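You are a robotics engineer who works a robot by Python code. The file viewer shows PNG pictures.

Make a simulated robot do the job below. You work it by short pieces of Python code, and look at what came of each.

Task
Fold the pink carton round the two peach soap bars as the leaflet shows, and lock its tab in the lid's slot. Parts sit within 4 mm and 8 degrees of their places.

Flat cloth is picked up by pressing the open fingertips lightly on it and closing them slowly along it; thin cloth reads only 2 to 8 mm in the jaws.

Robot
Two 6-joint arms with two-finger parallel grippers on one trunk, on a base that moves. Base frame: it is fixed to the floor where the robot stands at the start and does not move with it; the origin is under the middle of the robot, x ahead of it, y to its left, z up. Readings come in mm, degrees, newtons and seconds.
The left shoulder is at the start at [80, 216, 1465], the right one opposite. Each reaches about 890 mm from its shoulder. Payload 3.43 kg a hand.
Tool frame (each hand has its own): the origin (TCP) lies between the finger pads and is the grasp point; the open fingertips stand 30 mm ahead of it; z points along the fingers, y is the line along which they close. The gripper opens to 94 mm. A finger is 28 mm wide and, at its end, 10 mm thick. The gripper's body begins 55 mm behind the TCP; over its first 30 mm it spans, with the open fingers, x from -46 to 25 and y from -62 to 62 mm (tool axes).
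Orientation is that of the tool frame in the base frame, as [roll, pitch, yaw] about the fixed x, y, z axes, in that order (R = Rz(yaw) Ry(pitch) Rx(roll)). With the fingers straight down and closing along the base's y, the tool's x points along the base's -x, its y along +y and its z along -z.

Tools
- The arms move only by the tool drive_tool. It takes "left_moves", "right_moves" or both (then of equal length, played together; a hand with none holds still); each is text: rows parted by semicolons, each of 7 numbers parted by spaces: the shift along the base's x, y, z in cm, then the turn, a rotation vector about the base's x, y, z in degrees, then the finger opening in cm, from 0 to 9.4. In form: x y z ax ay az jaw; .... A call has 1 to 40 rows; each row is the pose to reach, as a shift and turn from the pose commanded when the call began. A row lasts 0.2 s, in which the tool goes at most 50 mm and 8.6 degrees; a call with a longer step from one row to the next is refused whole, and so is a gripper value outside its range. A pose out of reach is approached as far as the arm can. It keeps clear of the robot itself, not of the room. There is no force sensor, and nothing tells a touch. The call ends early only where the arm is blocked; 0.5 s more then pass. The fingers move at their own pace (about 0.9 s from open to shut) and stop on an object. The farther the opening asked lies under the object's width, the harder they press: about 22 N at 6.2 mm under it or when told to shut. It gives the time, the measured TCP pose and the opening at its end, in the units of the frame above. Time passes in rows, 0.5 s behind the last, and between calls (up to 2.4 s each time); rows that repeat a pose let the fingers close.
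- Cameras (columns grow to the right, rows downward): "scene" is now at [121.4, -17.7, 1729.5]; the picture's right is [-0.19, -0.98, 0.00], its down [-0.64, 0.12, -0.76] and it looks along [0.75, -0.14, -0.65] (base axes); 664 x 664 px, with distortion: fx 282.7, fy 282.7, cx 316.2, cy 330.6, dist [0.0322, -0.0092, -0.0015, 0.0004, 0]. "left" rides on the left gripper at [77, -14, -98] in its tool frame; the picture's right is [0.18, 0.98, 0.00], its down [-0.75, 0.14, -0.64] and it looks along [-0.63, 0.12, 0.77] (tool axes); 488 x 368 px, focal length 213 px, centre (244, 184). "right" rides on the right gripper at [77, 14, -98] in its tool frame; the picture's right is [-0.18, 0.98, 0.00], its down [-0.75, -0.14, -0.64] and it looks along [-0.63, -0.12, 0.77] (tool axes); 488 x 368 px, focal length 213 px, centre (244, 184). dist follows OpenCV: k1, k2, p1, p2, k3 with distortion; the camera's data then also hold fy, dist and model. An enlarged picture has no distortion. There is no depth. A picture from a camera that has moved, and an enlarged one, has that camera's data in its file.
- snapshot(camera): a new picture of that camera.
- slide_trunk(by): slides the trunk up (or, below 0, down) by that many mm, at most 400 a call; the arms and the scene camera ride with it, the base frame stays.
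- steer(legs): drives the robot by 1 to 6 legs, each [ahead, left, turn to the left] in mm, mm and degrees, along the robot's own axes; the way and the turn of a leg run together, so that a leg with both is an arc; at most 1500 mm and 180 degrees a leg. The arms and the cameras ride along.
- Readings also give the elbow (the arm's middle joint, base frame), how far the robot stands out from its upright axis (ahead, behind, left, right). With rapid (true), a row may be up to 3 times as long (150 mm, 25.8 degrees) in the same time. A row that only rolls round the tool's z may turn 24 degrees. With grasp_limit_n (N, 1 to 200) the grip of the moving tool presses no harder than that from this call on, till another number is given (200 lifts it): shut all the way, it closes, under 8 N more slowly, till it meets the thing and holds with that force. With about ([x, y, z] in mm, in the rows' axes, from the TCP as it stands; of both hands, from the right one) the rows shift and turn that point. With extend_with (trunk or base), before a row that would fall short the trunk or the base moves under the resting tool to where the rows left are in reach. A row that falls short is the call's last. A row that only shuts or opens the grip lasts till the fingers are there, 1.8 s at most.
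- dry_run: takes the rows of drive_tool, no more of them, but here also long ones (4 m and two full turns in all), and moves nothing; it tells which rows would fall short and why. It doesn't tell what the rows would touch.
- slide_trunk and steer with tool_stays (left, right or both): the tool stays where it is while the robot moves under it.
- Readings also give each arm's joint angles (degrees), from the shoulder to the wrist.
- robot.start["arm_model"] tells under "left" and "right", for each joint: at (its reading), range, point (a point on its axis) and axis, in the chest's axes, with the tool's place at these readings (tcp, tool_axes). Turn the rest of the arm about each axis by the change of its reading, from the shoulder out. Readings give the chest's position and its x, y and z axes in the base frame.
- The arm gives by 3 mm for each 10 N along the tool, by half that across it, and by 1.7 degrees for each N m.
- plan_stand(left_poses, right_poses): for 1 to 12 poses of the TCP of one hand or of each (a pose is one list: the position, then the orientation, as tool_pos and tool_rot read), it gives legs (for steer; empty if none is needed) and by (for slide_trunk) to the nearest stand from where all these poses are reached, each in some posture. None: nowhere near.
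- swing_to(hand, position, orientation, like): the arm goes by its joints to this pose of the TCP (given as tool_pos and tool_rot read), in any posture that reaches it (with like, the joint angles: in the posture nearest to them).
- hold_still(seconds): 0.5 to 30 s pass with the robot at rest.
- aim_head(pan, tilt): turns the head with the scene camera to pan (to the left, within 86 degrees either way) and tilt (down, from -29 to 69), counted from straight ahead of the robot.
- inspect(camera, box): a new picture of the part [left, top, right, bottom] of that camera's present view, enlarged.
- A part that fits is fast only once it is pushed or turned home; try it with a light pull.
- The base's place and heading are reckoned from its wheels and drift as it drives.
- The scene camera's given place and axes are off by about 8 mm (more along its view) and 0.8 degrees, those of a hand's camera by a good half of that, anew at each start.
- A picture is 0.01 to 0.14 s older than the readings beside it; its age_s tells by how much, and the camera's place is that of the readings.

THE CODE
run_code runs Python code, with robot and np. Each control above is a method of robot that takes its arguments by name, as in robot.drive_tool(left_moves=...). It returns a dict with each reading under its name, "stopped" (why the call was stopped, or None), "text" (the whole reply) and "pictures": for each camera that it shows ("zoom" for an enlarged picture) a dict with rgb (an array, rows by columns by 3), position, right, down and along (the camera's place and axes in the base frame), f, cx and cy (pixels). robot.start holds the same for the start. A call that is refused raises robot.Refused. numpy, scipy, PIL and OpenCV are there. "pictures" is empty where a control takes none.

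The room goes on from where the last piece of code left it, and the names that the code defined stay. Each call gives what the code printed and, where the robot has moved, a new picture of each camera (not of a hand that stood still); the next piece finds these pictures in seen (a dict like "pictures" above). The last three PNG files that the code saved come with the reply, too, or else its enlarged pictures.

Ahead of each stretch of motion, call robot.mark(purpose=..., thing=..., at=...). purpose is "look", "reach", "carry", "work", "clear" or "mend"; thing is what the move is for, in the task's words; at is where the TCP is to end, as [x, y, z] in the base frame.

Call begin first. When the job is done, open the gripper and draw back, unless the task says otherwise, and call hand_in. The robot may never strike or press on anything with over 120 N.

Request:
begin()

```text
The code runs in /workdir/runs/start0.
time_s: 0.0
left_tool_pos: [634.5, 61.7, 1111.0]
left_tool_rot: [180.0, -0.1, -179.9]
left_opening: 94.0
left_joint angles: [-15.5, 42.1, 0.0, 71.9, 0.0, -114.0, 15.6]
left_elbow: [340.6, 140.9, 1219.4]
right_tool_pos: [311.4, -340.6, 999.5]
right_tool_rot: [-180.0, 0.1, -179.9]
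right_opening: 93.9
right_joint angles: [28.1, -12.3, 0.0, 127.5, 0.0, -115.2, -28.1]
right_elbow: [45.0, -196.3, 1100.5]
trunk travel left (down, up): [-796.0, 44.0]
robot x, y, heading: [-1.2, -0.9, -0.0]
stands out: [683.0, 332.0, 304.0, 401.0]
chest position: [0.2, 0.4, 1464.3]
chest axes: [[1.0, 0.0, -0.0002], [0.0, 1.0, 0.0001], [0.0002, -0.0001, 1.0]]
head pan, tilt: [-10.9, 40.4]
at 0 s; pictures: scene, right, left
```

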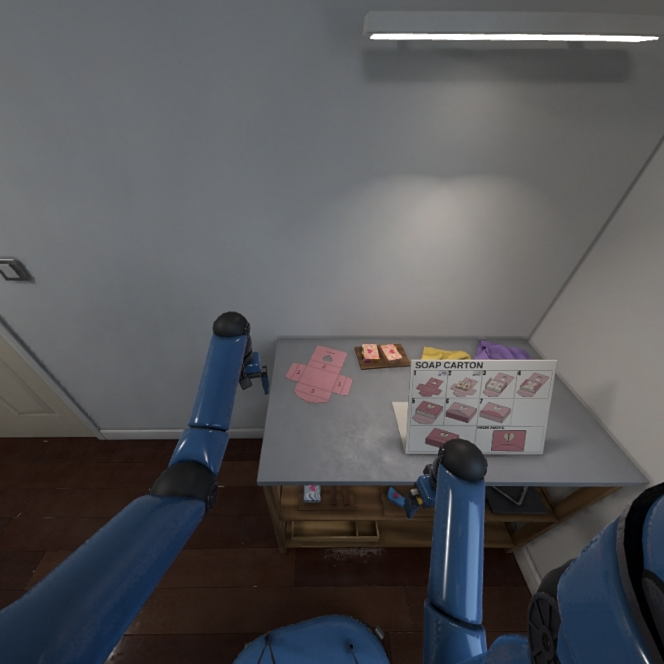

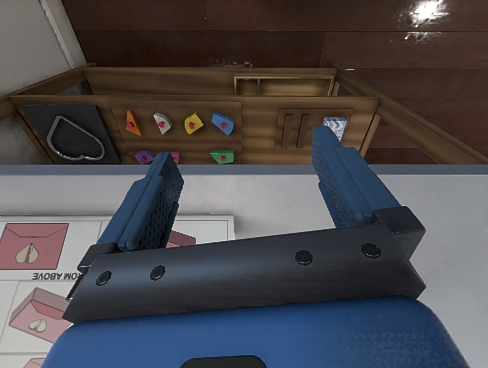

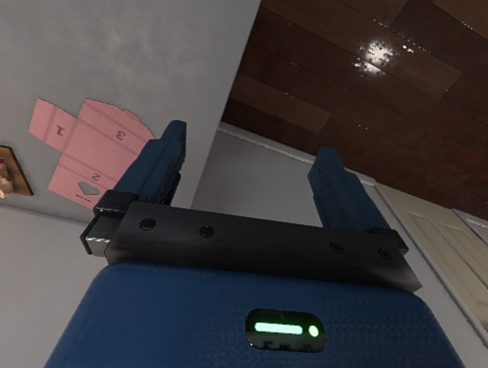

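```python
from PIL import Image
import cv2, json
print(robot.start.keys())
print(robot.start['arm_model'])
def save(p,name):
    Image.fromarray(p['rgb']).save(name)
z1=robot.inspect(camera='scene',box=[400,350,565,465])
z2=robot.inspect(camera='scene',box=[275,325,365,415])
z3=robot.inspect(camera='scene',box=[345,325,425,385])
print(z1['text'])
for z in (z1,z2,z3):
    p=z['pictures']['zoom']; print({k:(v if k!='rgb' else v.shape) for k,v in p.items()})
```

```text
dict_keys(['stopped', 'text', 'time_s', 'left_tool_pos', 'left_tool_rot', 'left_opening', 'left_joint angles', 'left_elbow', 'right_tool_pos', 'right_tool_rot', 'right_opening', 'right_joint angles', 'right_elbow', 'trunk travel left (down, up)', 'robot x, y, heading', 'stands out', 'chest position', 'chest axes', 'head pan, tilt', 'pictures', 'arm_model'])
{'left': {'at': [-15.51, 42.08, 0.0, 71.92, 0.03, -113.99, 15.61], 'range': [[-107.0, 107.0], [-66.0, 124.0], [0.0, 0.0], [2.0, 147.0], [-164.0, 164.0], [-115.0, 115.0], [-172.0, 172.0]], 'point': [[79.7, 215.7, 102.1], [79.7, 215.7, 0.2], [149.9, 196.2, -80.5], [340.3, 143.4, -243.9], [444.2, 114.6, -236.4], [634.3, 61.8, -148.5], [634.3, 61.8, -218.5]], 'axis': [[-0.0002, 0.0001, 1.0], [-0.2674, -0.9636, 0.0], [0.0, 0.0, 0.0], [-0.2674, -0.9636, 0.0], [-0.8802, 0.2442, -0.4069], [-0.2676, -0.9635, 0.0005], [-0.0002, 0.0006, 1.0]], 'slides': [False, False, False, False, False, False, False], 'tcp': [634.3, 61.7, -353.5], 'tool_axes': [[-1.0, -0.0016, -0.0002], [-0.0016, 1.0, -0.0006], [0.0002, -0.0006, -1.0]]}, 'right': {'at': [28.07, -12.26, 0.0, 127.51, 0.0, -115.16, -28.07], 'range': [[-107.0, 107.0], [-66.0, 124.0], [0.0, 0.0], [2.0, 147.0], [-164.0, 164.0], [-115.0, 115.0], [-172.0, 172.0]], 'point': [[79.7, -215.5, 102.1], [79.7, -215.6, 0.2], [59.3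, -204.7, -106.0], [43.8, -196.4, -361.8], [138.8, -247.1, -351.9], [311.1, -338.9, -259.8], [311.2, -339.0, -329.8]], 'axis': [[0.0002, -0.0001, -1.0], [-0.4705, -0.8824, -0.0001], [0.0, 0.0, 0.0], [-0.4705, -0.8824, -0.0001], [0.798, -0.4255, 0.4268], [-0.4705, -0.8824, 0.0], [0.0015, -0.0008, -1.0]], 'slides': [False, False, False, False, False, False, False], 'tcp': [311.4, -339.1, -464.8], 'tool_axes': [[-1.0, 0.0, -0.0015], [0.0, 1.0, -0.0008], [0.0015, -0.0008, -1.0]]}}
4.13 times; it has an f, cx and cy of its own
{'position': array([ 121.4,  -17.7, 1729.5]), 'right': array([-0.1897, -0.9818,  0.    ]), 'down': array([-0.6362,  0.123 , -0.7617]), 'along': array([ 0.7478, -0.1445, -0.648 ]), 'f': 1166.9, 'cx': -343.1, 'cy': 16.3, 'age_s': 0.054, 'rgb': (664, 664, 3)}
{'position': array([ 121.4,  -17.7, 1729.5]), 'right': array([-0.1897, -0.9818,  0.    ]), 'down': array([-0.6362,  0.123 , -0.7617]), 'along': array([ 0.7478, -0.1445, -0.648 ]), 'f': 2087.8, 'cx': 304.0, 'cy': 41.4, 'age_s': 0.054, 'rgb': (664, 664, 3)}
{'position': array([ 121.4,  -17.7, 1729.5]), 'right': array([-0.1897, -0.9818,  0.    ]), 'down': array([-0.6362,  0.123 , -0.7617]), 'along': array([ 0.7478, -0.1445, -0.648 ]), 'f': 2360.7, 'cx': -240.4, 'cy': 128.1, 'age_s': 0.054, 'rgb': (664, 664, 3)}
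at 0 s; pictures: 002_zoom.png, 003_zoom.png, 004_zoom.png
```

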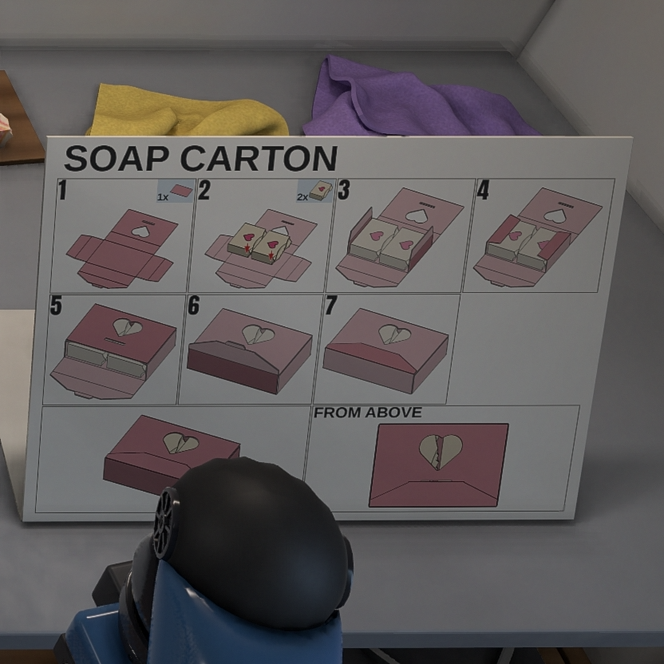

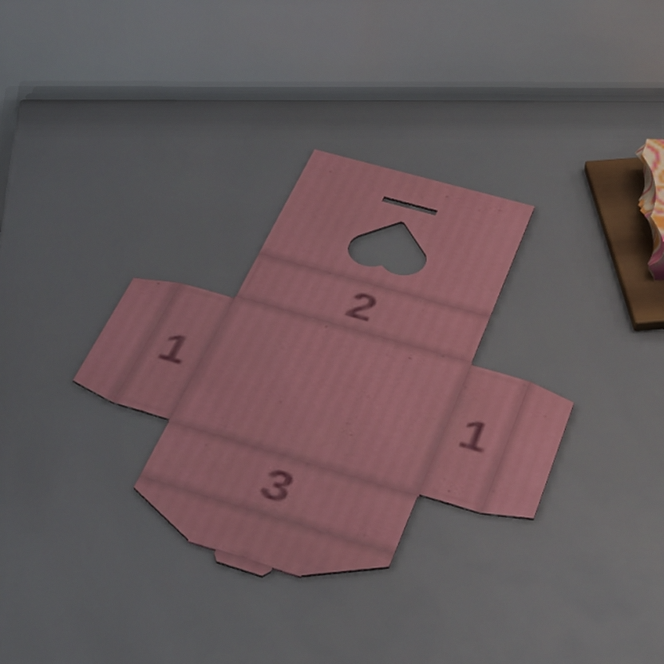

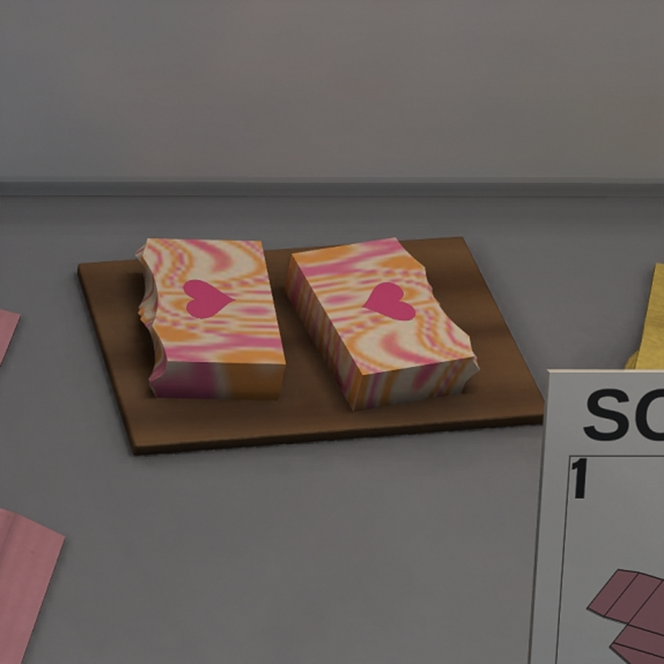

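```python
a=robot.inspect(camera='scene',box=[410,368,480,428])
b=robot.inspect(camera='scene',box=[478,368,552,428])
c=robot.inspect(camera='scene',box=[470,400,548,458])
```

```text
at 0 s; pictures: 005_zoom.png, 006_zoom.png, 007_zoom.png
```

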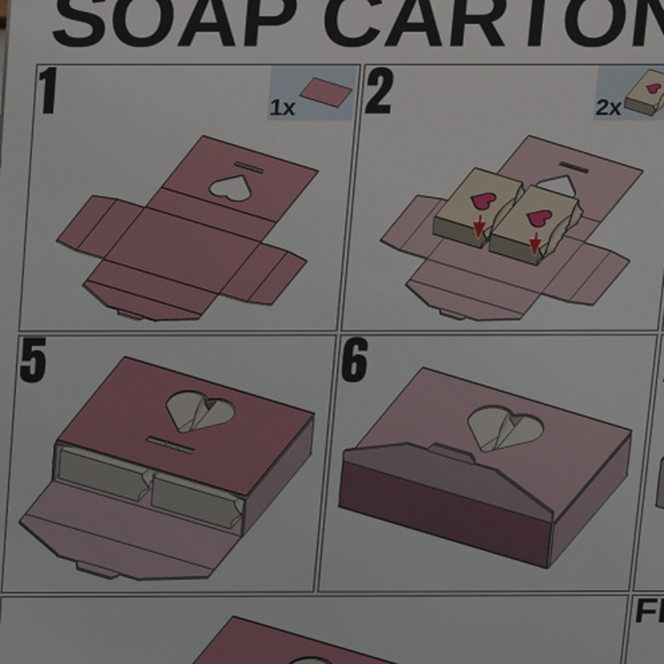

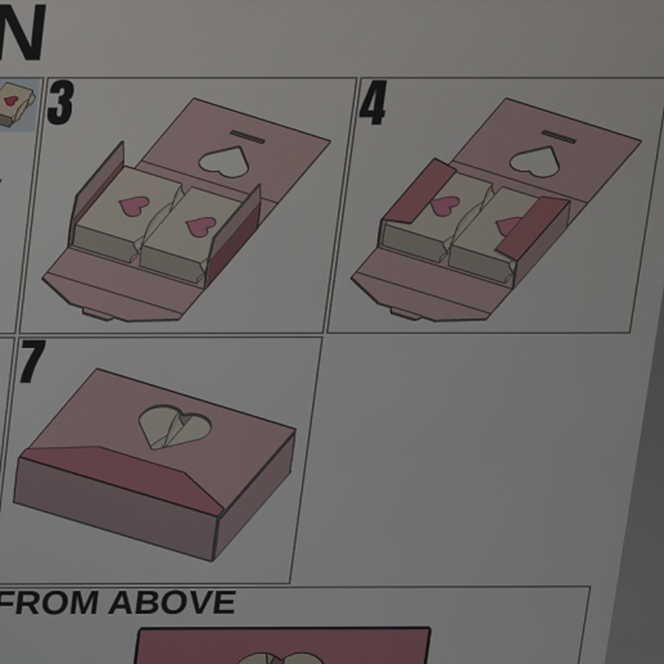

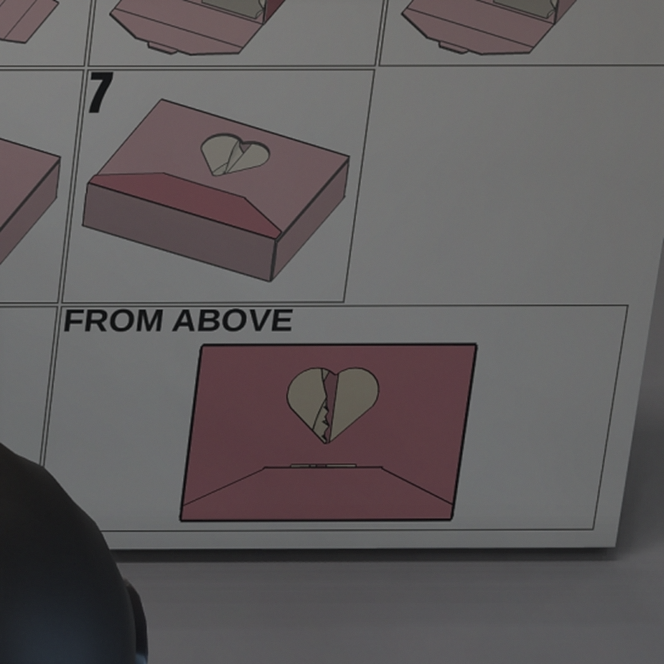

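```python
a=robot.inspect(camera='scene',box=[446,370,486,402])
b=robot.inspect(camera='scene',box=[478,370,518,402])
c=robot.inspect(camera='scene',box=[442,396,482,428])
```

```text
at 0 s; pictures: 008_zoom.png, 009_zoom.png, 010_zoom.png
```

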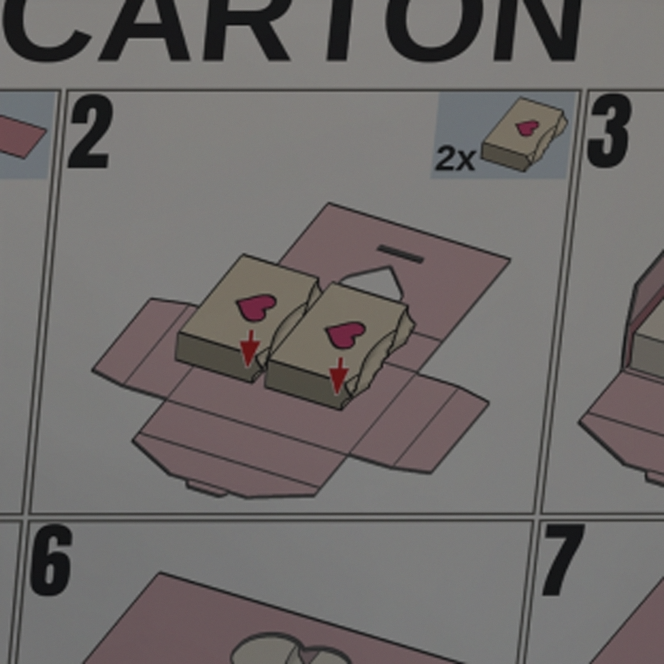

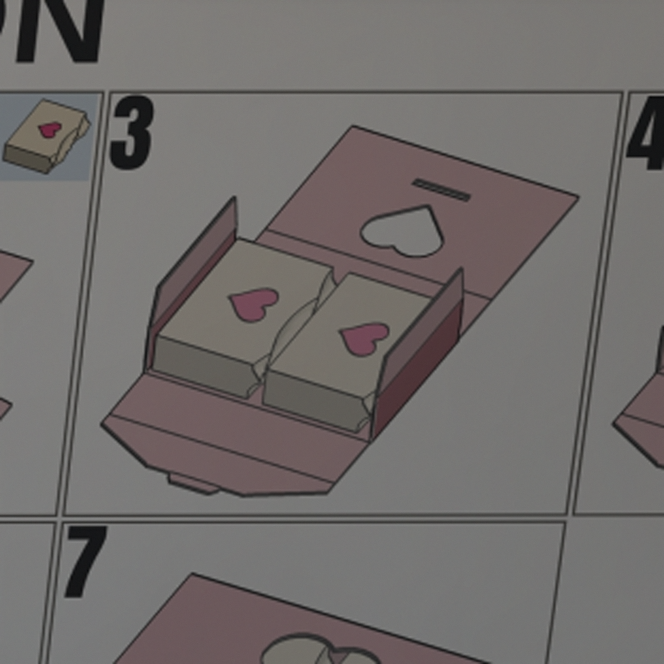

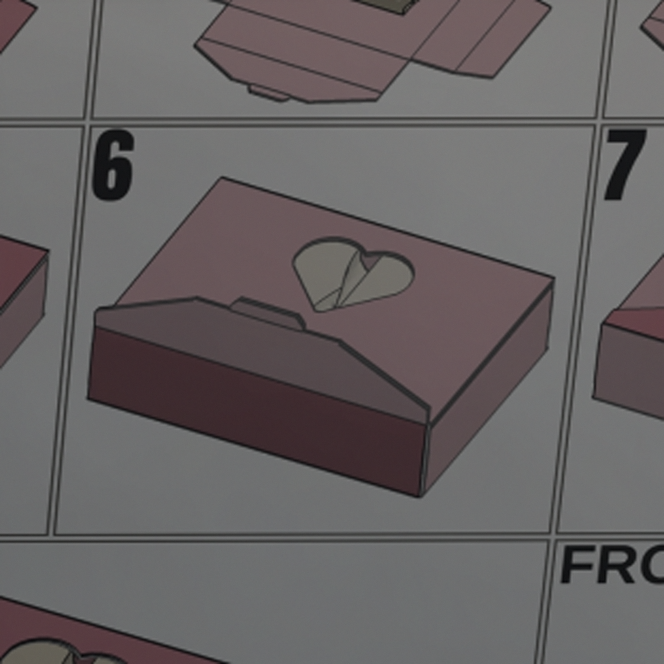

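```python
l=robot.inspect(camera='left',box=[0,70,170,240])
s=robot.snapshot(camera='scene')
for z in (l['pictures']['zoom'],s['pictures']['scene'],robot.start['pictures']['left'],robot.start['pictures']['right']):
    print({k:(v if k!='rgb' else v.shape) for k,v in z.items()})
r=robot.inspect(camera='right',box=[0,100,260,360])
```

```text
{'position': array([ 558.6,   47.8, 1207.4]), 'right': array([-0.184 ,  0.9829, -0.001 ]), 'down': array([0.7542, 0.1419, 0.6411]), 'along': array([ 0.6303,  0.1172, -0.7674]), 'f': 461.1, 'cx': 528.2, 'cy': 246.8, 'age_s': 0.038, 'rgb': (368, 488, 3)}
{'position': array([ 121.4,  -17.7, 1729.5]), 'right': array([-0.1897, -0.9818,  0.    ]), 'down': array([-0.6362,  0.123 , -0.7617]), 'along': array([ 0.7478, -0.1445, -0.648 ]), 'f': 282.7, 'cx': 316.2, 'cy': 330.6, 'fy': 282.7, 'dist': array([ 0.0322, -0.0092, -0.0015,  0.0004,  0.    ]), 'model': 'radial', 'age_s': 0.054, 'rgb': (664, 664, 3)}
{'position': array([ 558.6,   47.8, 1207.4]), 'right': array([-0.184 ,  0.9829, -0.001 ]), 'down': array([0.7542, 0.1419, 0.6411]), 'along': array([ 0.6303,  0.1172, -0.7674]), 'f': 213.0, 'cx': 244.0, 'cy': 184.0, 'age_s': 0.038, 'rgb': (368, 488, 3)}
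{'position': array([ 234.9, -323.2, 1097.2]), 'right': array([0.1849, 0.9828, 0.    ]), 'down': array([ 0.7524, -0.1416,  0.6433]), 'along': array([ 0.6323, -0.1189, -0.7656]), 'f': 213.0, 'cx': 244.0, 'cy': 184.0, 'age_s': 0.05, 'rgb': (368, 488, 3)}
at 0 s; pictures: 011_zoom.png, 013_zoom.png
```

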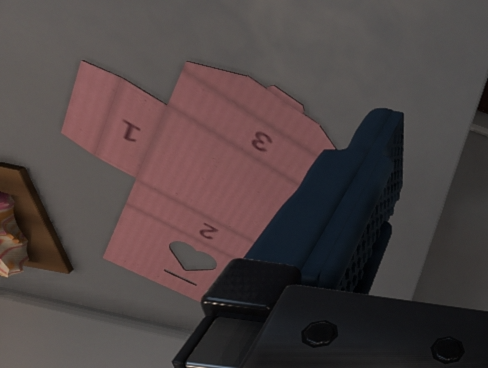

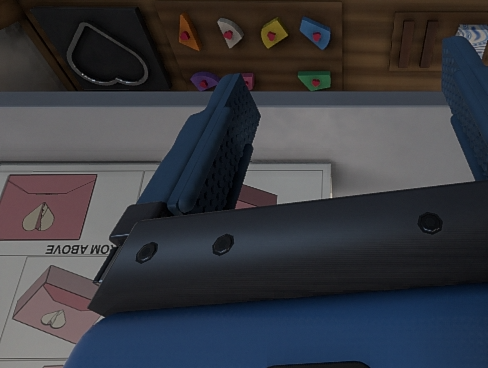

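```python
def ray(p,u,v):
    if 'dist' in p:
        K=np.array([[p['f'],0,p['cx']],[0,p.get('fy',p['f']),p['cy']],[0,0,1]])
        x,y=cv2.undistortPoints(np.array([[[u,v]]],float),K,p['dist'])[0,0]
    else:
        x=(u-p['cx'])/p['f']; y=(v-p['cy'])/p['f']
    d=p['along']+x*p['right']+y*p['down']
    return p['position'].astype(float), d/np.linalg.norm(d)
def onz(p,u,v,z):
    o,d=ray(p,u,v); return o+d*(z-o[2])/d[2]
def tri(*obs):
    A=np.zeros((3,3));b=np.zeros(3);rs=[]
    for p,u,v in obs:
        o,d=ray(p,u,v);M=np.eye(3)-np.outer(d,d);A+=M;b+=M@o;rs.append((o,M))
    X=np.linalg.solve(A,b)
    return X,[round(float(np.linalg.norm(M@(X-o))),1) for o,M in rs]
def proj(p,X):
    d=np.array(X,float)-p['position']
    x=d@p['right']/(d@p['along']);y=d@p['down']/(d@p['along'])
    if 'dist' in p:
        k1,k2,p1,p2,k3=p['dist'];r2=x*x+y*y;f=1+k1*r2+k2*r2*r2
        x,y=x*f+2*p1*x*y+p2*(r2+2*x*x),y*f+p1*(r2+2*y*y)+2*p2*x*y
    return np.array([p['cx']+p['f']*x,p['cy']+p['f']*y])
np.set_printoptions(precision=1,suppress=True,linewidth=150)
S=z2['pictures']['zoom'];L=l['pictures']['zoom']
pairs={'lidR':((535,206),(103,258)),'sideR_far':((574,402),(61,132)),'sideR_near':((534,517),(82,60)),'frontR':((389,567),(187,61)),'baseRfar':((472,365),(135,177)),'baseRnear':((420,495),(167,104)),'slotR':((437,211),(165,270))}
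for k,(a,b) in pairs.items(): print(k,*tri((S,*a),(L,*b)))
def big(p,name,box=None,k=3):
    im=Image.fromarray(p['rgb'])
    if box: im=im.crop(box)
    im.resize((im.width*k,im.height*k),Image.BICUBIC).save(name)
big(L,'L.png',(40,40,360,320),3)
big(S,'S.png',(50,130,600,600),2)
```

```text
lidR [ 941.3 -314.9  863.7] [5.5, 5.5]
sideR_far [ 796.7 -294.   864.4] [4.3, 4.3]
sideR_near [ 730.1 -252.7  864.6] [3.4, 3.4]
frontR [ 713.3 -174.   869. ] [2.0, 2.0]
baseRfar [ 828.5 -246.5  868.2] [4.4, 4.4]
baseRnear [ 751.8 -198.9  868.5] [3.0, 3.0]
slotR [ 946.4 -257.6  865. ] [5.9, 5.9]
at 0 s; pictures: L.png, S.png
```

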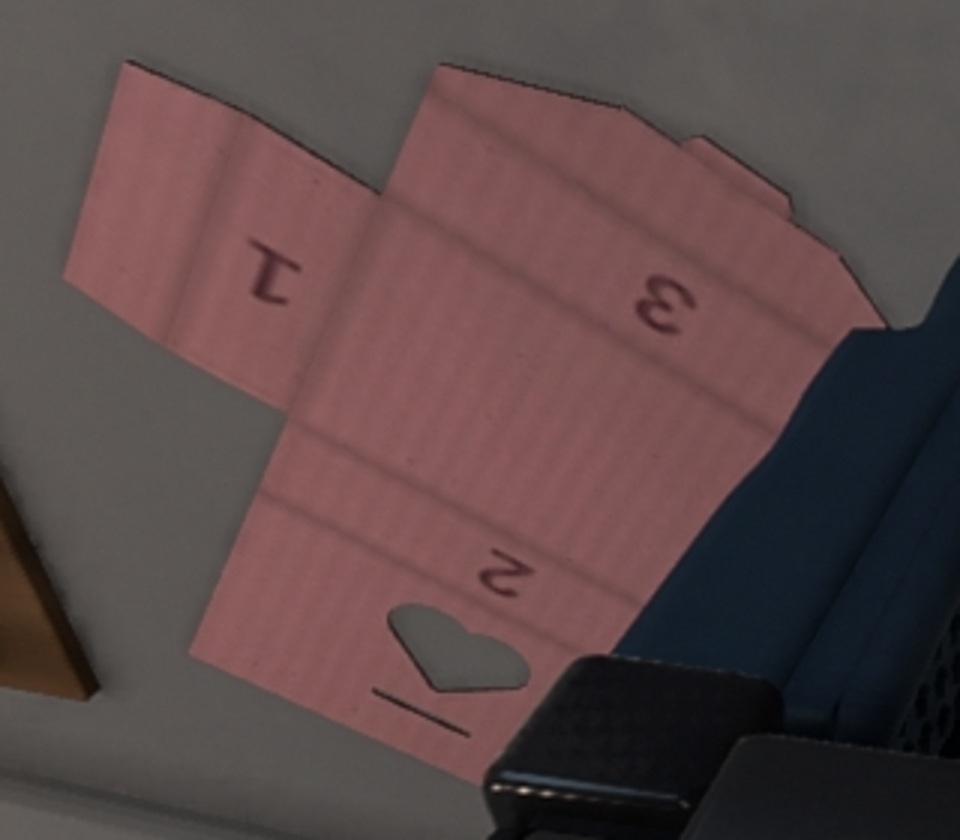

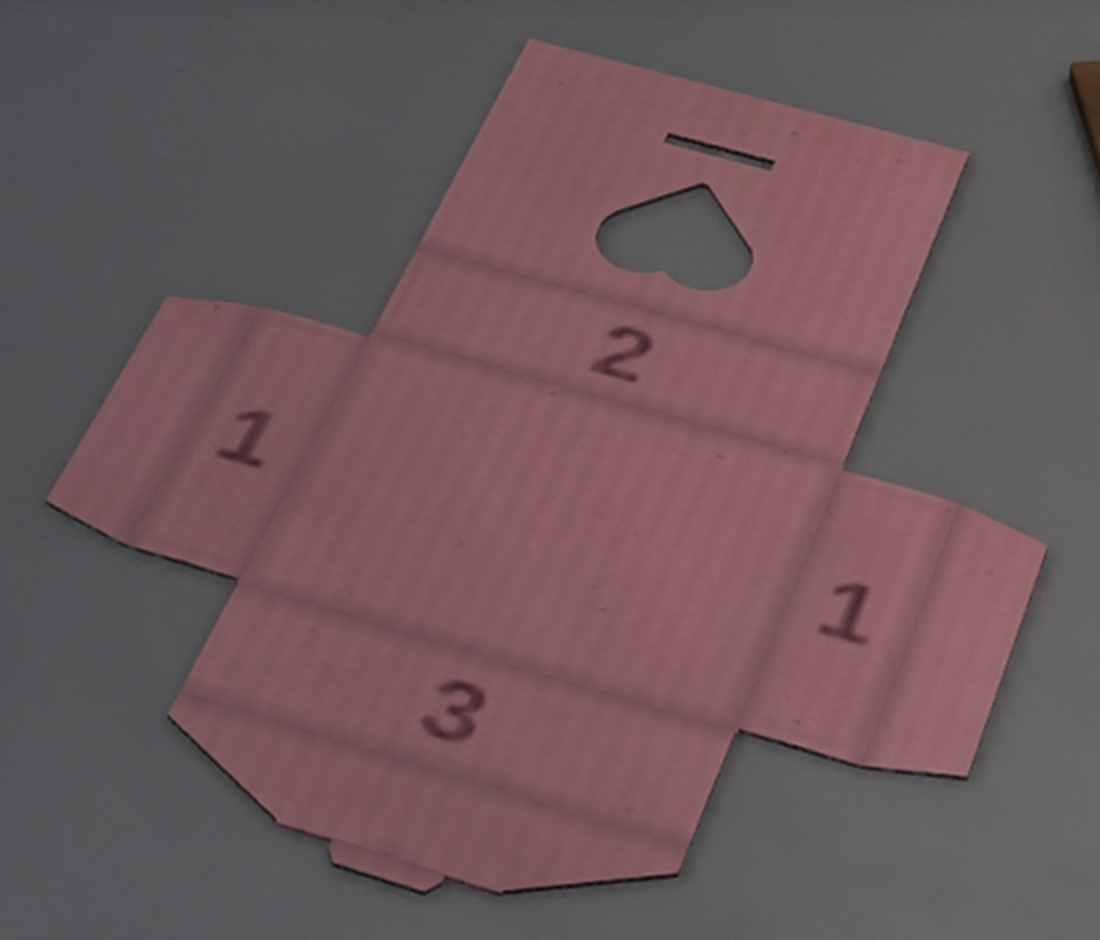

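```python
ZT=866
def Sp(u,v): return (50+(u+.5)/2-.5,130+(v+.5)/2-.5)
pts={'lidL':(530,39),'lidR':(968,153),'lidhL':(421,246),'lidhR':(881,371),'bFL':(368,333),'bFR':(843,470),'bNL':(238,578),'bNR':(740,729),'fL':(181,691),'fR':(692,843),'fL2':(168,714),'fR2':(679,873),'fL3':(277,820),'fR3':(502,890),'tabL':(331,840),'tabR':(444,874),'tabL2':(333,862),'tabR2':(426,890),'sLfar':(167,297),'sLnear':(47,500),'sLhfar':(255,305),'sLhnear':(126,544),'sRfar':(1048,545),'sRnear':(968,775),'sRhfar':(960,503),'sRhnear':(864,765),'slotL':(668,133),'slotR':(775,160),'slotL2':(664,143),'slotR2':(771,170),'hearttip':(705,183)}
W={k:onz(S,*Sp(*v),ZT+1.5) for k,v in pts.items()}
c=(W['bFL']+W['bFR']+W['bNL']+W['bNR'])/4
ex=(W['lidL']+W['lidR']-W['fL']-W['fR']);ex/=np.linalg.norm(ex);ey=np.array([-ex[1],ex[0],0])
print(c,np.degrees(np.arctan2(ex[1],ex[0])))
for k,v in W.items(): print(k,v,np.array([(v-c)@ex,(v-c)@ey]))
SC=s['pictures']['scene']
for k,v in {'tabFL':(275,338),'tabNL':(257,482),'tabNR':(648,484),'tabFR':(528,338),'leafL':(405,454),'leafR':(543,454),'leafbackL':(392,402)}.items(): print(k,onz(SC,*v,ZT))
Z3=z3['pictures']['zoom']
for k,v in {'trayFL':(78,264),'trayNL':(134,447),'trayFR':(466,237)}.items(): print(k,onz(Z3,*v,ZT+8))
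for k,v in {'a1':(148,238),'a2':(262,241),'a3':(285,364),'a4':(166,361),'b1':(292,254),'b2':(396,238),'b3':(473,357),'b4':(362,374)}.items(): print(k,onz(Z3,*v,ZT+8+28))
for k,v in {'a3':(280,400),'a4':(160,397),'b3':(463,392),'b4':(354,409)}.items(): print(k,onz(Z3,*v,ZT+8))
```

```text
[ 832.3 -164.9  867.5] -31.215031993230582
lidL [1016.8 -197.3  867.5] [174.5  67.9]
lidR [ 945.1 -313.3  867.5] [173.4 -68.4]
lidhL [ 938.5 -150.2  867.5] [83.2 67.6]
lidhR [ 867.6 -266.6  867.5] [ 82.9 -68.7]
bFL [ 908.4 -129.9  867.5] [47.  69.4]
bFR [ 835.  -247.4  867.5] [ 45.  -69.2]
bNL [829.2 -82.1 867.5] [-45.6  69.2]
bNR [ 756.6 -200.3  867.5] [-46.4 -69.5]
fL [795.4 -62.5 867.5] [-84.6  68.5]
fR [ 725.1 -180.6  867.5] [-83.5 -69. ]
fL2 [788.9 -58.3 867.5] [-92.4  68.6]
fR2 [ 717.1 -175.5  867.5] [-93.1 -68.8]
fL3 [751.4 -80.8 867.5] [-112.8   30. ]
fR3 [ 720.5 -131.8  867.5] [-112.8  -29.7]
tabL [742.9 -93.  867.5] [-113.7   15.2]
tabR [ 727.8 -118.7  867.5] [-113.4  -14.7]
tabL2 [736.4 -92.5 867.5] [-119.6   12.3]
tabR2 [ 724.  -113.5  867.5] [-119.2  -12.2]
sLfar [932.6 -76.7 867.5] [ 40.1 127.4]
sLnear [865.2 -35.6 867.5] [-38.9 127.6]
sLhfar [ 924.9 -100.5  867.5] [ 45.8 103.1]
sLhnear [846.2 -54.6 867.5] [-45.3 101.6]
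sRfar [ 799.5 -294.2  867.5] [  39.  -127.6]
sRnear [ 731.9 -253.2  867.5] [ -40.1 -127.6]
sRhfar [ 817.9 -275.2  867.5] [  44.8 -101.8]
sRhnear [ 739.9 -228.4  867.5] [ -46.2 -102.2]
slotL [ 969.8 -229.2  867.5] [150.9  16.2]
slotR [ 953.  -257.4  867.5] [151.1 -16.5]
slotL2 [ 966.  -227.2  867.5] [146.6  16. ]
slotR2 [ 949.2 -255.3  867.5] [146.8 -16.7]
hearttip [ 947.7 -235.3  867.5] [135.2  -0.4]
tabFL [1102.3  -15.4  866. ]
tabNL [489.4  84.8 866. ]
tabNR [  280.3 -1002.9   866. ]
tabFR [  885.  -1136.1   866. ]
leafL [ 485.7 -368.2  866. ]
leafR [ 409.5 -782.9  866. ]
leafbackL [ 673.4 -404.1  866. ]
trayFL [ 969.2 -351.4  874. ]
trayNL [ 841.2 -340.8  874. ]
trayFR [ 950.  -559.5  874. ]
a1 [ 953.2 -381.3  902. ]
a2 [ 939.9 -437.9  902. ]
a3 [ 855.1 -418.5  902. ]
a4 [ 867.9 -362.6  902. ]
b1 [ 927.8 -449.5  902. ]
b2 [ 929.  -506.2  902. ]
b3 [ 842.2 -509.8  902. ]
b4 [ 841.7 -452.6  902. ]
a3 [ 857.1 -420.9  874. ]
a4 [ 870.2 -363.5  874. ]
b3 [ 845.1 -511.6  874. ]
b4 [ 844.5 -454.4  874. ]
at 0 s; pictures: none, as the robot has not moved
```

```python
l1=robot.inspect(camera='left',box=[100,95,180,155])
l2=robot.inspect(camera='left',box=[22,90,102,160])
l3=robot.inspect(camera='left',box=[38,150,118,215])
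for i,z in enumerate((l1,l2,l3)):
    p=z['pictures']['zoom'];print(p['f'],p['cx'],p['cy']);big(p,f'l{i}.png',None,2)
```

```text
1299.2 878.4 543.9
1119.7 1200.8 494.2
1205.8 1183.8 192.5
at 0 s; pictures: l0.png, l1.png, l2.png
```

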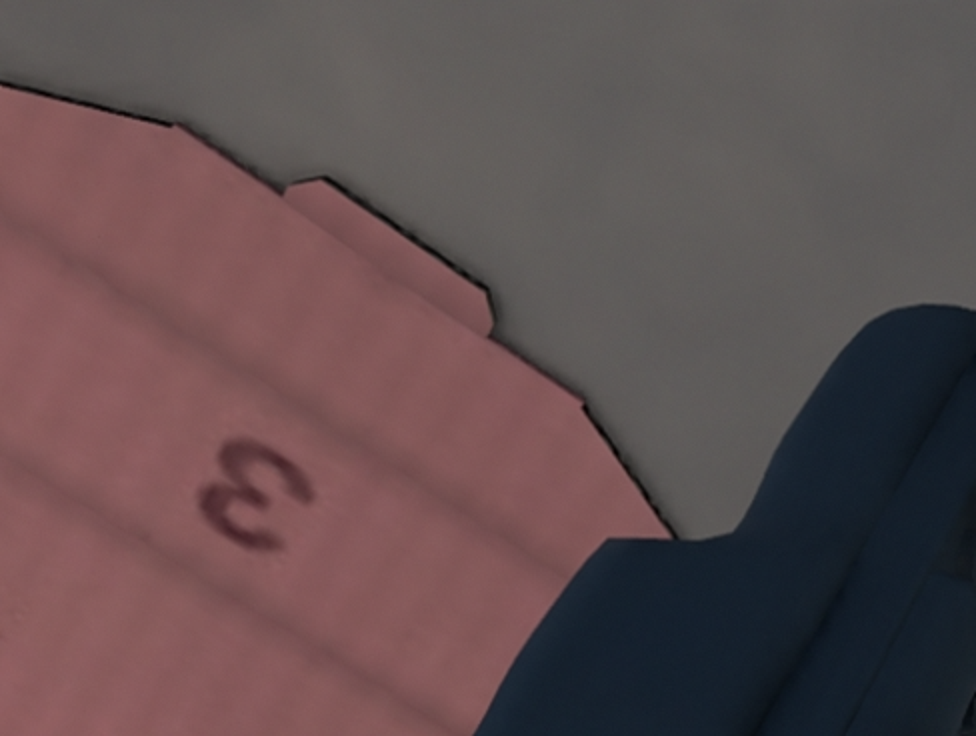

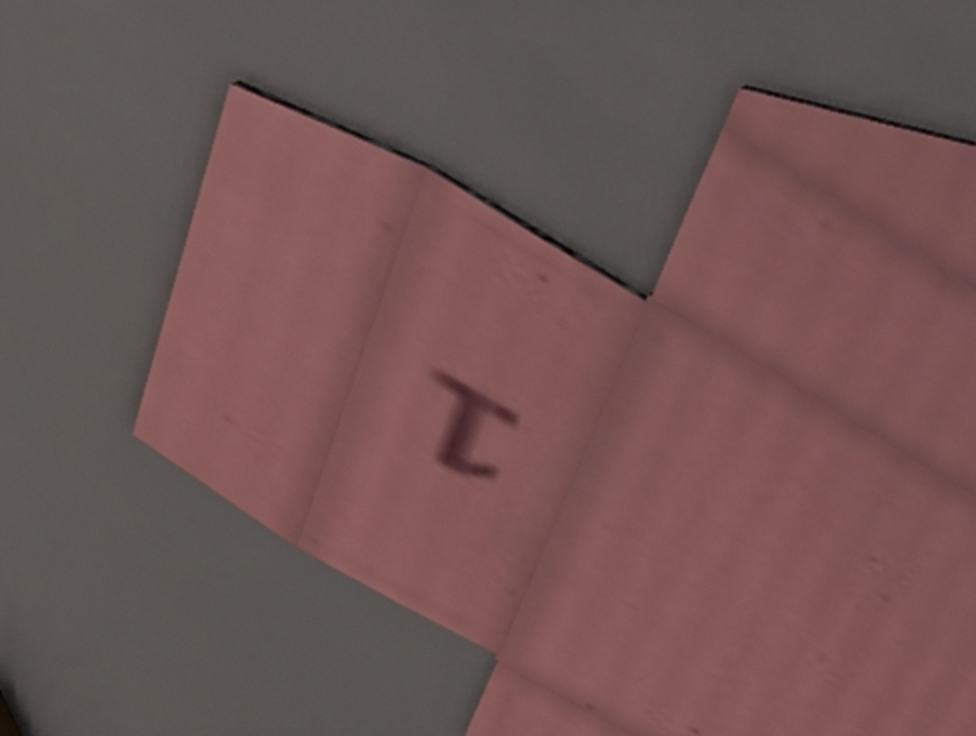

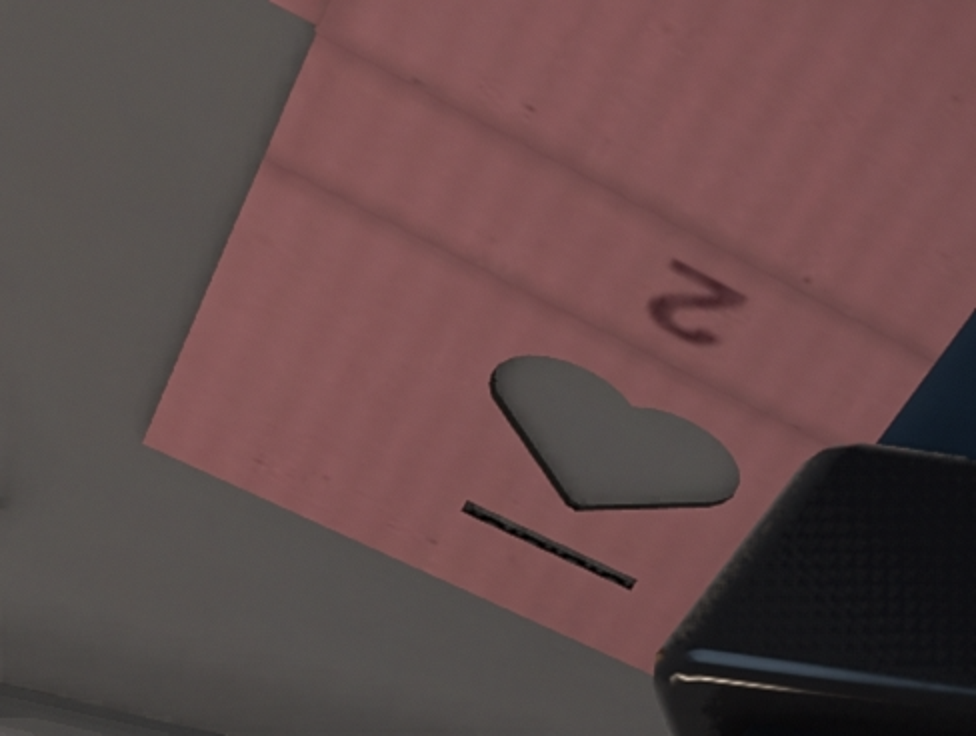

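```python
for z in (150,250,350): print('base',z,onz(SC,320,615,z),onz(SC,388,655,z),onz(SC,236,660,z))
for k,v in {'wall1':(105,438),'wall2':(255,438),'wall0':(5,436),'legNL':(283,552)}.items(): print(k,onz(SC,*v,0))
a=np.radians(-10.9);es=np.array([np.cos(a),np.sin(a),0]);et=np.array([np.sin(a),-np.cos(a),0]);T0=np.array([489.4,84.8,866])
o,d=ray(SC,411,360);P=np.array([485.7,-368.2,866]);k=((P-o)@et)/(d@et);print('leaflet top',o+k*d)
for nm,uv in {'backL':(22,100),'backR':(660,100)}.items():
    X=onz(S,*uv,ZT);print(nm,X,(X-T0)@es,(X-T0)@et)
a1=robot.inspect(camera='scene',box=[225,335,295,405])
a2=robot.inspect(camera='right',box=[290,110,410,230])
a3=robot.inspect(camera='right',box=[90,140,210,260])
```

```text
base 150 [253.1 -57.8 150. ] [ 106.9 -279.8  150. ] [199.3 261.9 150. ]
base 250 [244.8 -55.2 250. ] [ 107.8 -263.2  250. ] [194.3 244.2 250. ]
base 350 [236.4 -52.7 350. ] [ 108.7 -246.6  350. ] [189.4 226.5 350. ]
wall1 [1323.3 1138.    -0. ]
wall2 [1133.5  192.4    0. ]
wall0 [1463.3 1766.8   -0. ]
legNL [509.8  72.6   0. ]
leaflet top [ 630.4 -396.1 1131.1]
backL [1096.1  -28.6  866. ] 617.1758115768189 -3.3843479974768758
backR [1021.3 -415.6  866. ] 616.929961092433 390.80405047148986
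at 0 s; pictures: 017_zoom.png, 018_zoom.png, 019_zoom.png
```

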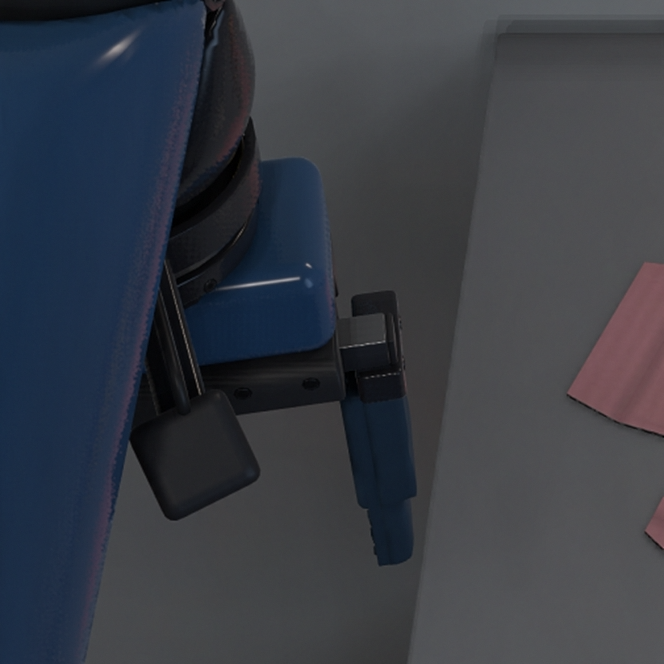

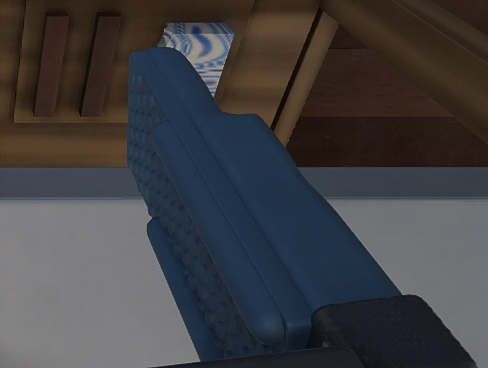

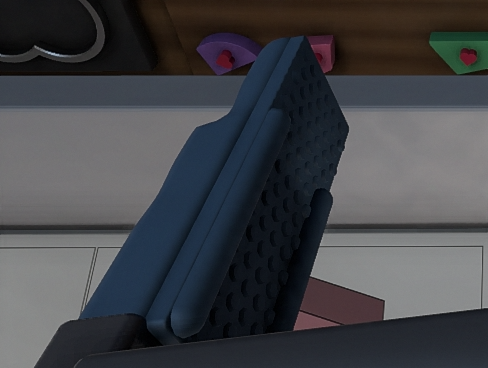

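```python
from scipy.spatial.transform import Rotation as Rot
def RM(rpy): return Rot.from_euler('xyz',rpy,degrees=True).as_matrix()
def RPY(R): return Rot.from_matrix(R).as_euler('xyz',degrees=True)
st=robot.start
Rr=RM(st['right_tool_rot']);pr=np.array(st['right_tool_pos'])
def ontool(p,u,v,R,t,ax,val):
    o,d=ray(p,u,v);o=R.T@(o-t);d=R.T@d
    return o+d*(val-o[ax])/d[ax]
A2=a2['pictures']['zoom'];A3=a3['pictures']['zoom']
for uv in [(305,36),(349,128),(283,115),(333,195),(190,335)]: print('A3',uv,ontool(A3,*uv,Rr,pr,1,-47))
for uv in [(130,55),(127,165),(153,125),(148,225),(265,345)]: print('A2',uv,ontool(A2,*uv,Rr,pr,1,47))
for uv in [(130,55),(160,47),(185,55),(205,80),(222,113),(256,115),(300,178),(400,295)]: print('A2 side',uv,ontool(A2,*uv,Rr,pr,0,12),ontool(A2,*uv,Rr,pr,0,14))
AM=st['arm_model']
def fk(h,q,full=False):
    m=AM[h];T=np.eye(4);P=[]
    for i in range(7):
        ax=np.array(m['axis'][i]);p=np.array(m['point'][i]);P.append(T[:3,:3]@p+T[:3,3])
        if np.linalg.norm(ax)<.5: continue
        R=Rot.from_rotvec(ax/np.linalg.norm(ax)*np.radians(q[i]-m['at'][i])).as_matrix()
        M=np.eye(4);M[:3,:3]=R;M[:3,3]=p-R@p;T=T@M
    pos=T[:3,:3]@np.array(m['tcp'])+T[:3,3];R=T[:3,:3]@np.array(m['tool_axes']).T
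    return (pos,R,P) if full else (pos,R)
from scipy.optimize import least_squares
IDX=[0,1,3,4,5,6]
def ik(h,pos,R,chest,head,q0=None):
    Rc=Rot.from_euler('z',head,degrees=True).as_matrix()
    p=Rc.T@(np.array(pos)-chest);Rt=Rc.T@R
    rg=np.array(AM[h]['range'])[IDX]
    def f(x):
        q=np.zeros(7);q[IDX]=x;a,b=fk(h,q)
        return np.r_[a-p,200*Rot.from_matrix(b@Rt.T).as_rotvec()]
    best=None
    for s0 in ([q0] if q0 is not None else [[0,30,0,70,0,-100,k] for k in (0,120,-120)]):
        r=least_squares(f,np.clip(np.array(s0,float)[IDX],rg[:,0]+.01,rg[:,1]-.01),bounds=(rg[:,0],rg[:,1]))
        if best is None or r.cost<best.cost-1e-3: best=r
        if best.cost<.01: break
    q=np.zeros(7);q[IDX]=best.x
    return q,np.sqrt(2*best.cost)
print(fk('left',AM['left']['at'])); print(ik('right',pr,Rr,np.array(st['chest position']),0))
```

```text
A3 (305, 36) [ 10.1 -47.   28.8]
A3 (349, 128) [-17.1 -47.   28.8]
A3 (283, 115) [  5.7 -47.    5.6]
A3 (333, 195) [-19.6 -47.    7.6]
A3 (190, 335) [  3.7 -47.  -43.6]
A2 (130, 55) [14.5 47.  19.4]
A2 (127, 165) [-12.   47.   20.2]
A2 (153, 125) [ 9.1 47.   2.6]
A2 (148, 225) [-14.6  47.    2.8]
A2 (265, 345) [  8.2  47.  -46.7]
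A2 side (130, 55) [12.  48.2 24.3] [14.  47.3 20.5]
A2 side (160, 47) [12.  54.4 25.4] [14.  53.2 21.6]
A2 side (185, 55) [12.  57.7 20.5] [14.  56.5 16.8]
A2 side (205, 80) [12.  58.1 10.1] [14.  56.8  6.7]
A2 side (222, 113) [12.  57.1 -1.4] [14.  55.9 -4.4]
A2 side (256, 115) [12.  61.8 -3.6] [14.  60.4 -6.5]
A2 side (300, 178) [ 12.   61.2 -21.1] [ 14.   59.8 -23.5]
A2 side (400, 295) [ 12.   62.2 -44.7] [ 14.   60.8 -46.3]
(array([ 634.3,   61.7, -353.5]), array([[-1., -0.,  0.],
       [-0.,  1., -0.],
       [-0., -0., -1.]]))
(array([  28.5,  -12.2,    0. ,  127.4,    0.1, -115. ,  -28.6]), np.float64(0.5070789438154741))
at 0 s; pictures: none, as the robot has not moved
```

```python
LF=robot.inspect(camera='scene',box=[484,424,532,456])['pictures']['zoom']
L5=robot.inspect(camera='scene',box=[408,396,448,428])['pictures']['zoom']
L7=robot.inspect(camera='scene',box=[474,396,514,428])['pictures']['zoom']
P1=T0+250*es-320*et;th=np.radians(-100.9)
V=np.array([[np.sin(th),-(1-np.cos(th))],[1-np.cos(th),np.sin(th)]])/th
leg=np.linalg.solve(V,P1[:2]-np.array([-1.2,-.9]));print(P1,leg)
foot=np.array([[250,0],[245,-100],[230,-200],[194,-250],[108,-290],[0,-300],[-200,-280],[-332,0],[-200,280],[0,304],[108,290],[194,250],[230,200],[245,100]])
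foot=np.vstack([foot*(1-k)+np.roll(foot,1,0)*k for k in np.linspace(0,1,8)])
for f in np.linspace(0.05,1,14):
    t=th*f;V=np.array([[np.sin(t),-(1-np.cos(t))],[1-np.cos(t),np.sin(t)]])/t
    c0=V@(leg*f);R=np.array([[np.cos(t),-np.sin(t)],[np.sin(t),np.cos(t)]])
    def ST(p): 
        w=np.atleast_2d(p)@R.T+c0-T0[:2];return np.c_[w@es[:2],w@et[:2]]
    q=ST(foot);cl=np.hypot(np.minimum(q[:,0],0),np.minimum(q[:,1],0)).min()
    print(round(f,2),'table',round(cl),'wall',round(615-q[:,0].max()),'L',ST([634,62]),'R',ST([311,-340]))
print('leaflet top corner',(np.array([630,-396,0])-T0)@es,(np.array([630,-396,0])-T0)@et)
```

```text
[795.4 351.8 866. ] [268.7 957.8]
0.05 table 204 wall 819 L [[166.1   0.1]] R [[-114.2  433. ]]
0.12 table 191 wall 806 L [[194.2  10.7]] R [[-139.4  404. ]]
0.2 table 165 wall 772 L [[220.6  24.7]] R [[-160.7  372. ]]
0.27 table 139 wall 719 L [[245.  42.]] R [[-177.7  337.5]]
0.34 table 115 wall 663 L [[267.   62.3]] R [[-190.1  301.1]]
0.42 table 96 wall 604 L [[286.2  85.3]] R [[-197.8  263.4]]
0.49 table 81 wall 541 L [[302.3 110.5]] R [[-200.5  225.1]]
0.56 table 69 wall 472 L [[315.  137.6]] R [[-198.3  186.7]]
0.63 table 62 wall 404 L [[324.1 166.1]] R [[-191.3  148.9]]
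0.71 table 60 wall 338 L [[329.6 195.6]] R [[-179.4  112.3]]
0.78 table 64 wall 271 L [[331.1 225.5]] R [[-162.9   77.6]]
0.85 table 71 wall 200 L [[328.9 255.3]] R [[-142.1   45.3]]
0.93 table 80 wall 134 L [[322.8 284.6]] R [[-117.3   15.9]]
1.0 table 71 wall 60 L [[313.  312.9]] R [[-89.  -10.1]]
leaflet top corner 228.98048399465972 445.5389297800714
at 0 s; pictures: 020_zoom.png, 021_zoom.png, 022_zoom.png
```

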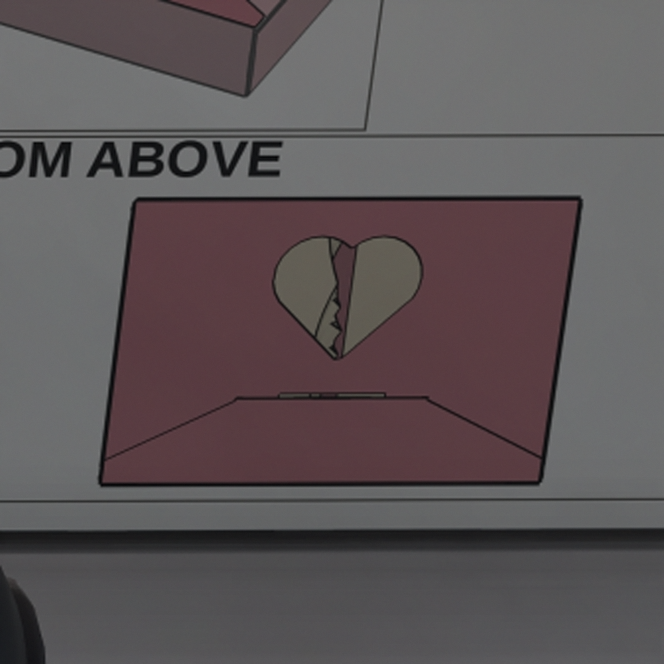

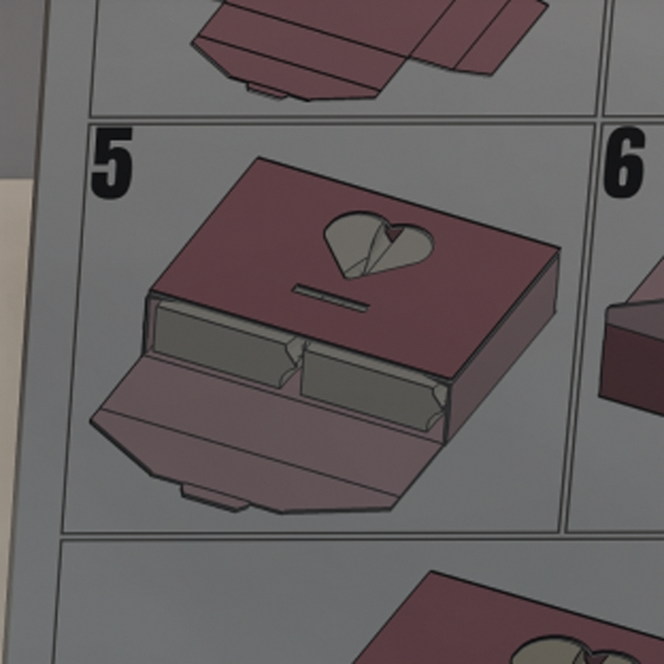

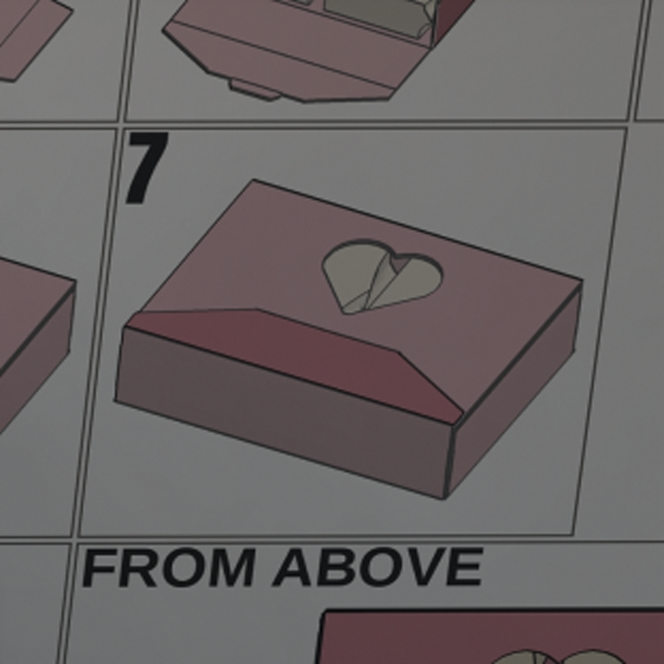

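```python
robot.mark(purpose='reach',thing='peach soap bars',at=[737,-282,1111])
r=robot.steer(legs=[[262,952,-100.9]]);print(r['text'])
r=robot.aim_head(pan=12,tilt=56);print(r['text'])
```

```text
time_s: 5.6
left_tool_pos: [705.9, -308.3, 1110.7]
left_tool_rot: [-179.9, 0.0, 77.9]
left_opening: 94.0
left_joint angles: [-15.5, 42.1, 0.0, 71.9, 0.0, -114.0, 15.6]
left_elbow: [846.7, -36.2, 1221.3]
right_tool_pos: [381.0, 92.8, 998.6]
right_tool_rot: [-179.9, 0.0, 77.8]
right_opening: 93.9
right_joint angles: [28.1, -12.3, 0.0, 127.5, 0.0, -115.2, -28.1]
right_elbow: [577.9, 324.3, 1103.7]
trunk travel left (down, up): [-796.0, 44.0]
robot x, y, heading: [775.4, 326.8, -102.6]
stands out: [684.0, 336.0, 363.0, 401.0]
chest position: [778.7, 325.5, 1464.7]
chest axes: [[-0.2106, -0.9776, -0.0006], [0.9776, -0.2106, -0.0007], [0.0006, -0.0007, 1.0]]
head pan, tilt: [-10.9, 40.4]
cut short: leg 1
time_s: 6.9
left_tool_pos: [705.0, -308.5, 1110.5]
left_tool_rot: [-180.0, 0.0, 77.9]
left_opening: 94.0
left_joint angles: [-15.5, 42.1, 0.0, 71.9, 0.0, -114.0, 15.6]
left_elbow: [846.7, -36.2, 1221.3]
right_tool_pos: [380.5, 93.3, 998.5]
right_tool_rot: [180.0, 0.0, 77.8]
right_opening: 93.9
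right_joint angles: [28.1, -12.3, 0.0, 127.5, 0.0, -115.2, -28.1]
right_elbow: [577.9, 324.3, 1103.7]
trunk travel left (down, up): [-796.0, 44.0]
robot x, y, heading: [775.3, 326.8, -102.6]
stands out: [683.0, 336.0, 363.0, 401.0]
chest position: [777.2, 325.5, 1464.9]
chest axes: [[-0.2107, -0.9776, -0.0002], [0.9776, -0.2107, -0.0001], [0.0, -0.0002, 1.0]]
head pan, tilt: [11.9, 56.0]
at 7 s; pictures: scene, right, left
```

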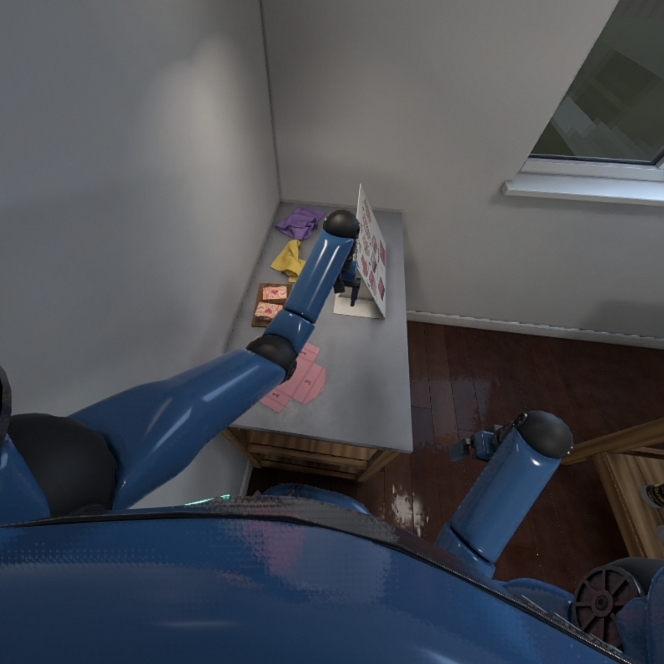

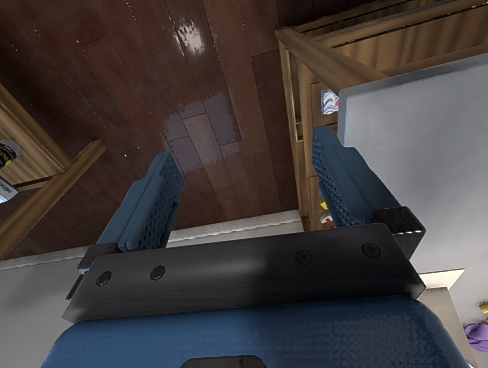

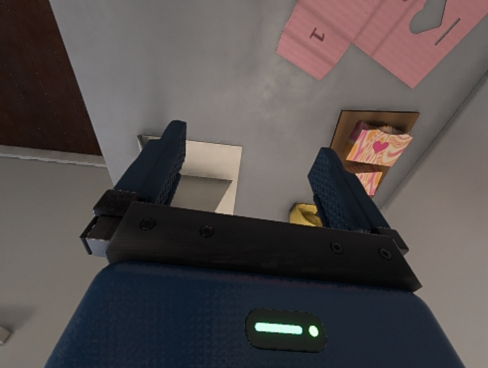

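```python
SC2=seen['scene'];LC=seen['left'];RC=seen['right']
print({k:(v if k!='rgb' else v.shape) for k,v in SC2.items()})
for k,v in {'NL':(413,452),'FL':(227,427),'NR':(402,212),'FR':(279,203)}.items():
    X=onz(SC2,*v,ZT);print(k,X,(X-T0)@es,(X-T0)@et)
print(onz(RC,340,95,ZT))
b1=robot.inspect(camera='scene',box=[170,410,430,540])
b2=robot.inspect(camera='scene',box=[250,335,335,420])
b3=robot.inspect(camera='scene',box=[242,275,300,333])
```

```text
{'position': array([ 771.6,  219.3, 1706.2]), 'right': array([-1.,  0.,  0.]), 'down': array([ 0. ,  0.8, -0.6]), 'along': array([-0. , -0.6, -0.8]), 'f': 282.7, 'cx': 316.2, 'cy': 330.6, 'fy': 282.7, 'dist': array([ 0., -0., -0.,  0.,  0.]), 'model': 'radial', 'age_s': 0.054, 'rgb': (664, 664, 3)}
NL [503.5  58.3 866. ] 18.814119249422998 23.34281829620877
FL [1029.4  -11.3  866. ] 548.4528930858978 -7.7762943961540785
NR [  342.3 -1052.    866. ] 70.52115703759884 1144.0814923719354
FR [  955.2 -1133.4   866. ] 687.771931475248 1108.1031826662233
[476.   59.2 866. ]
at 7 s; pictures: 026_zoom.png, 027_zoom.png, 028_zoom.png
```

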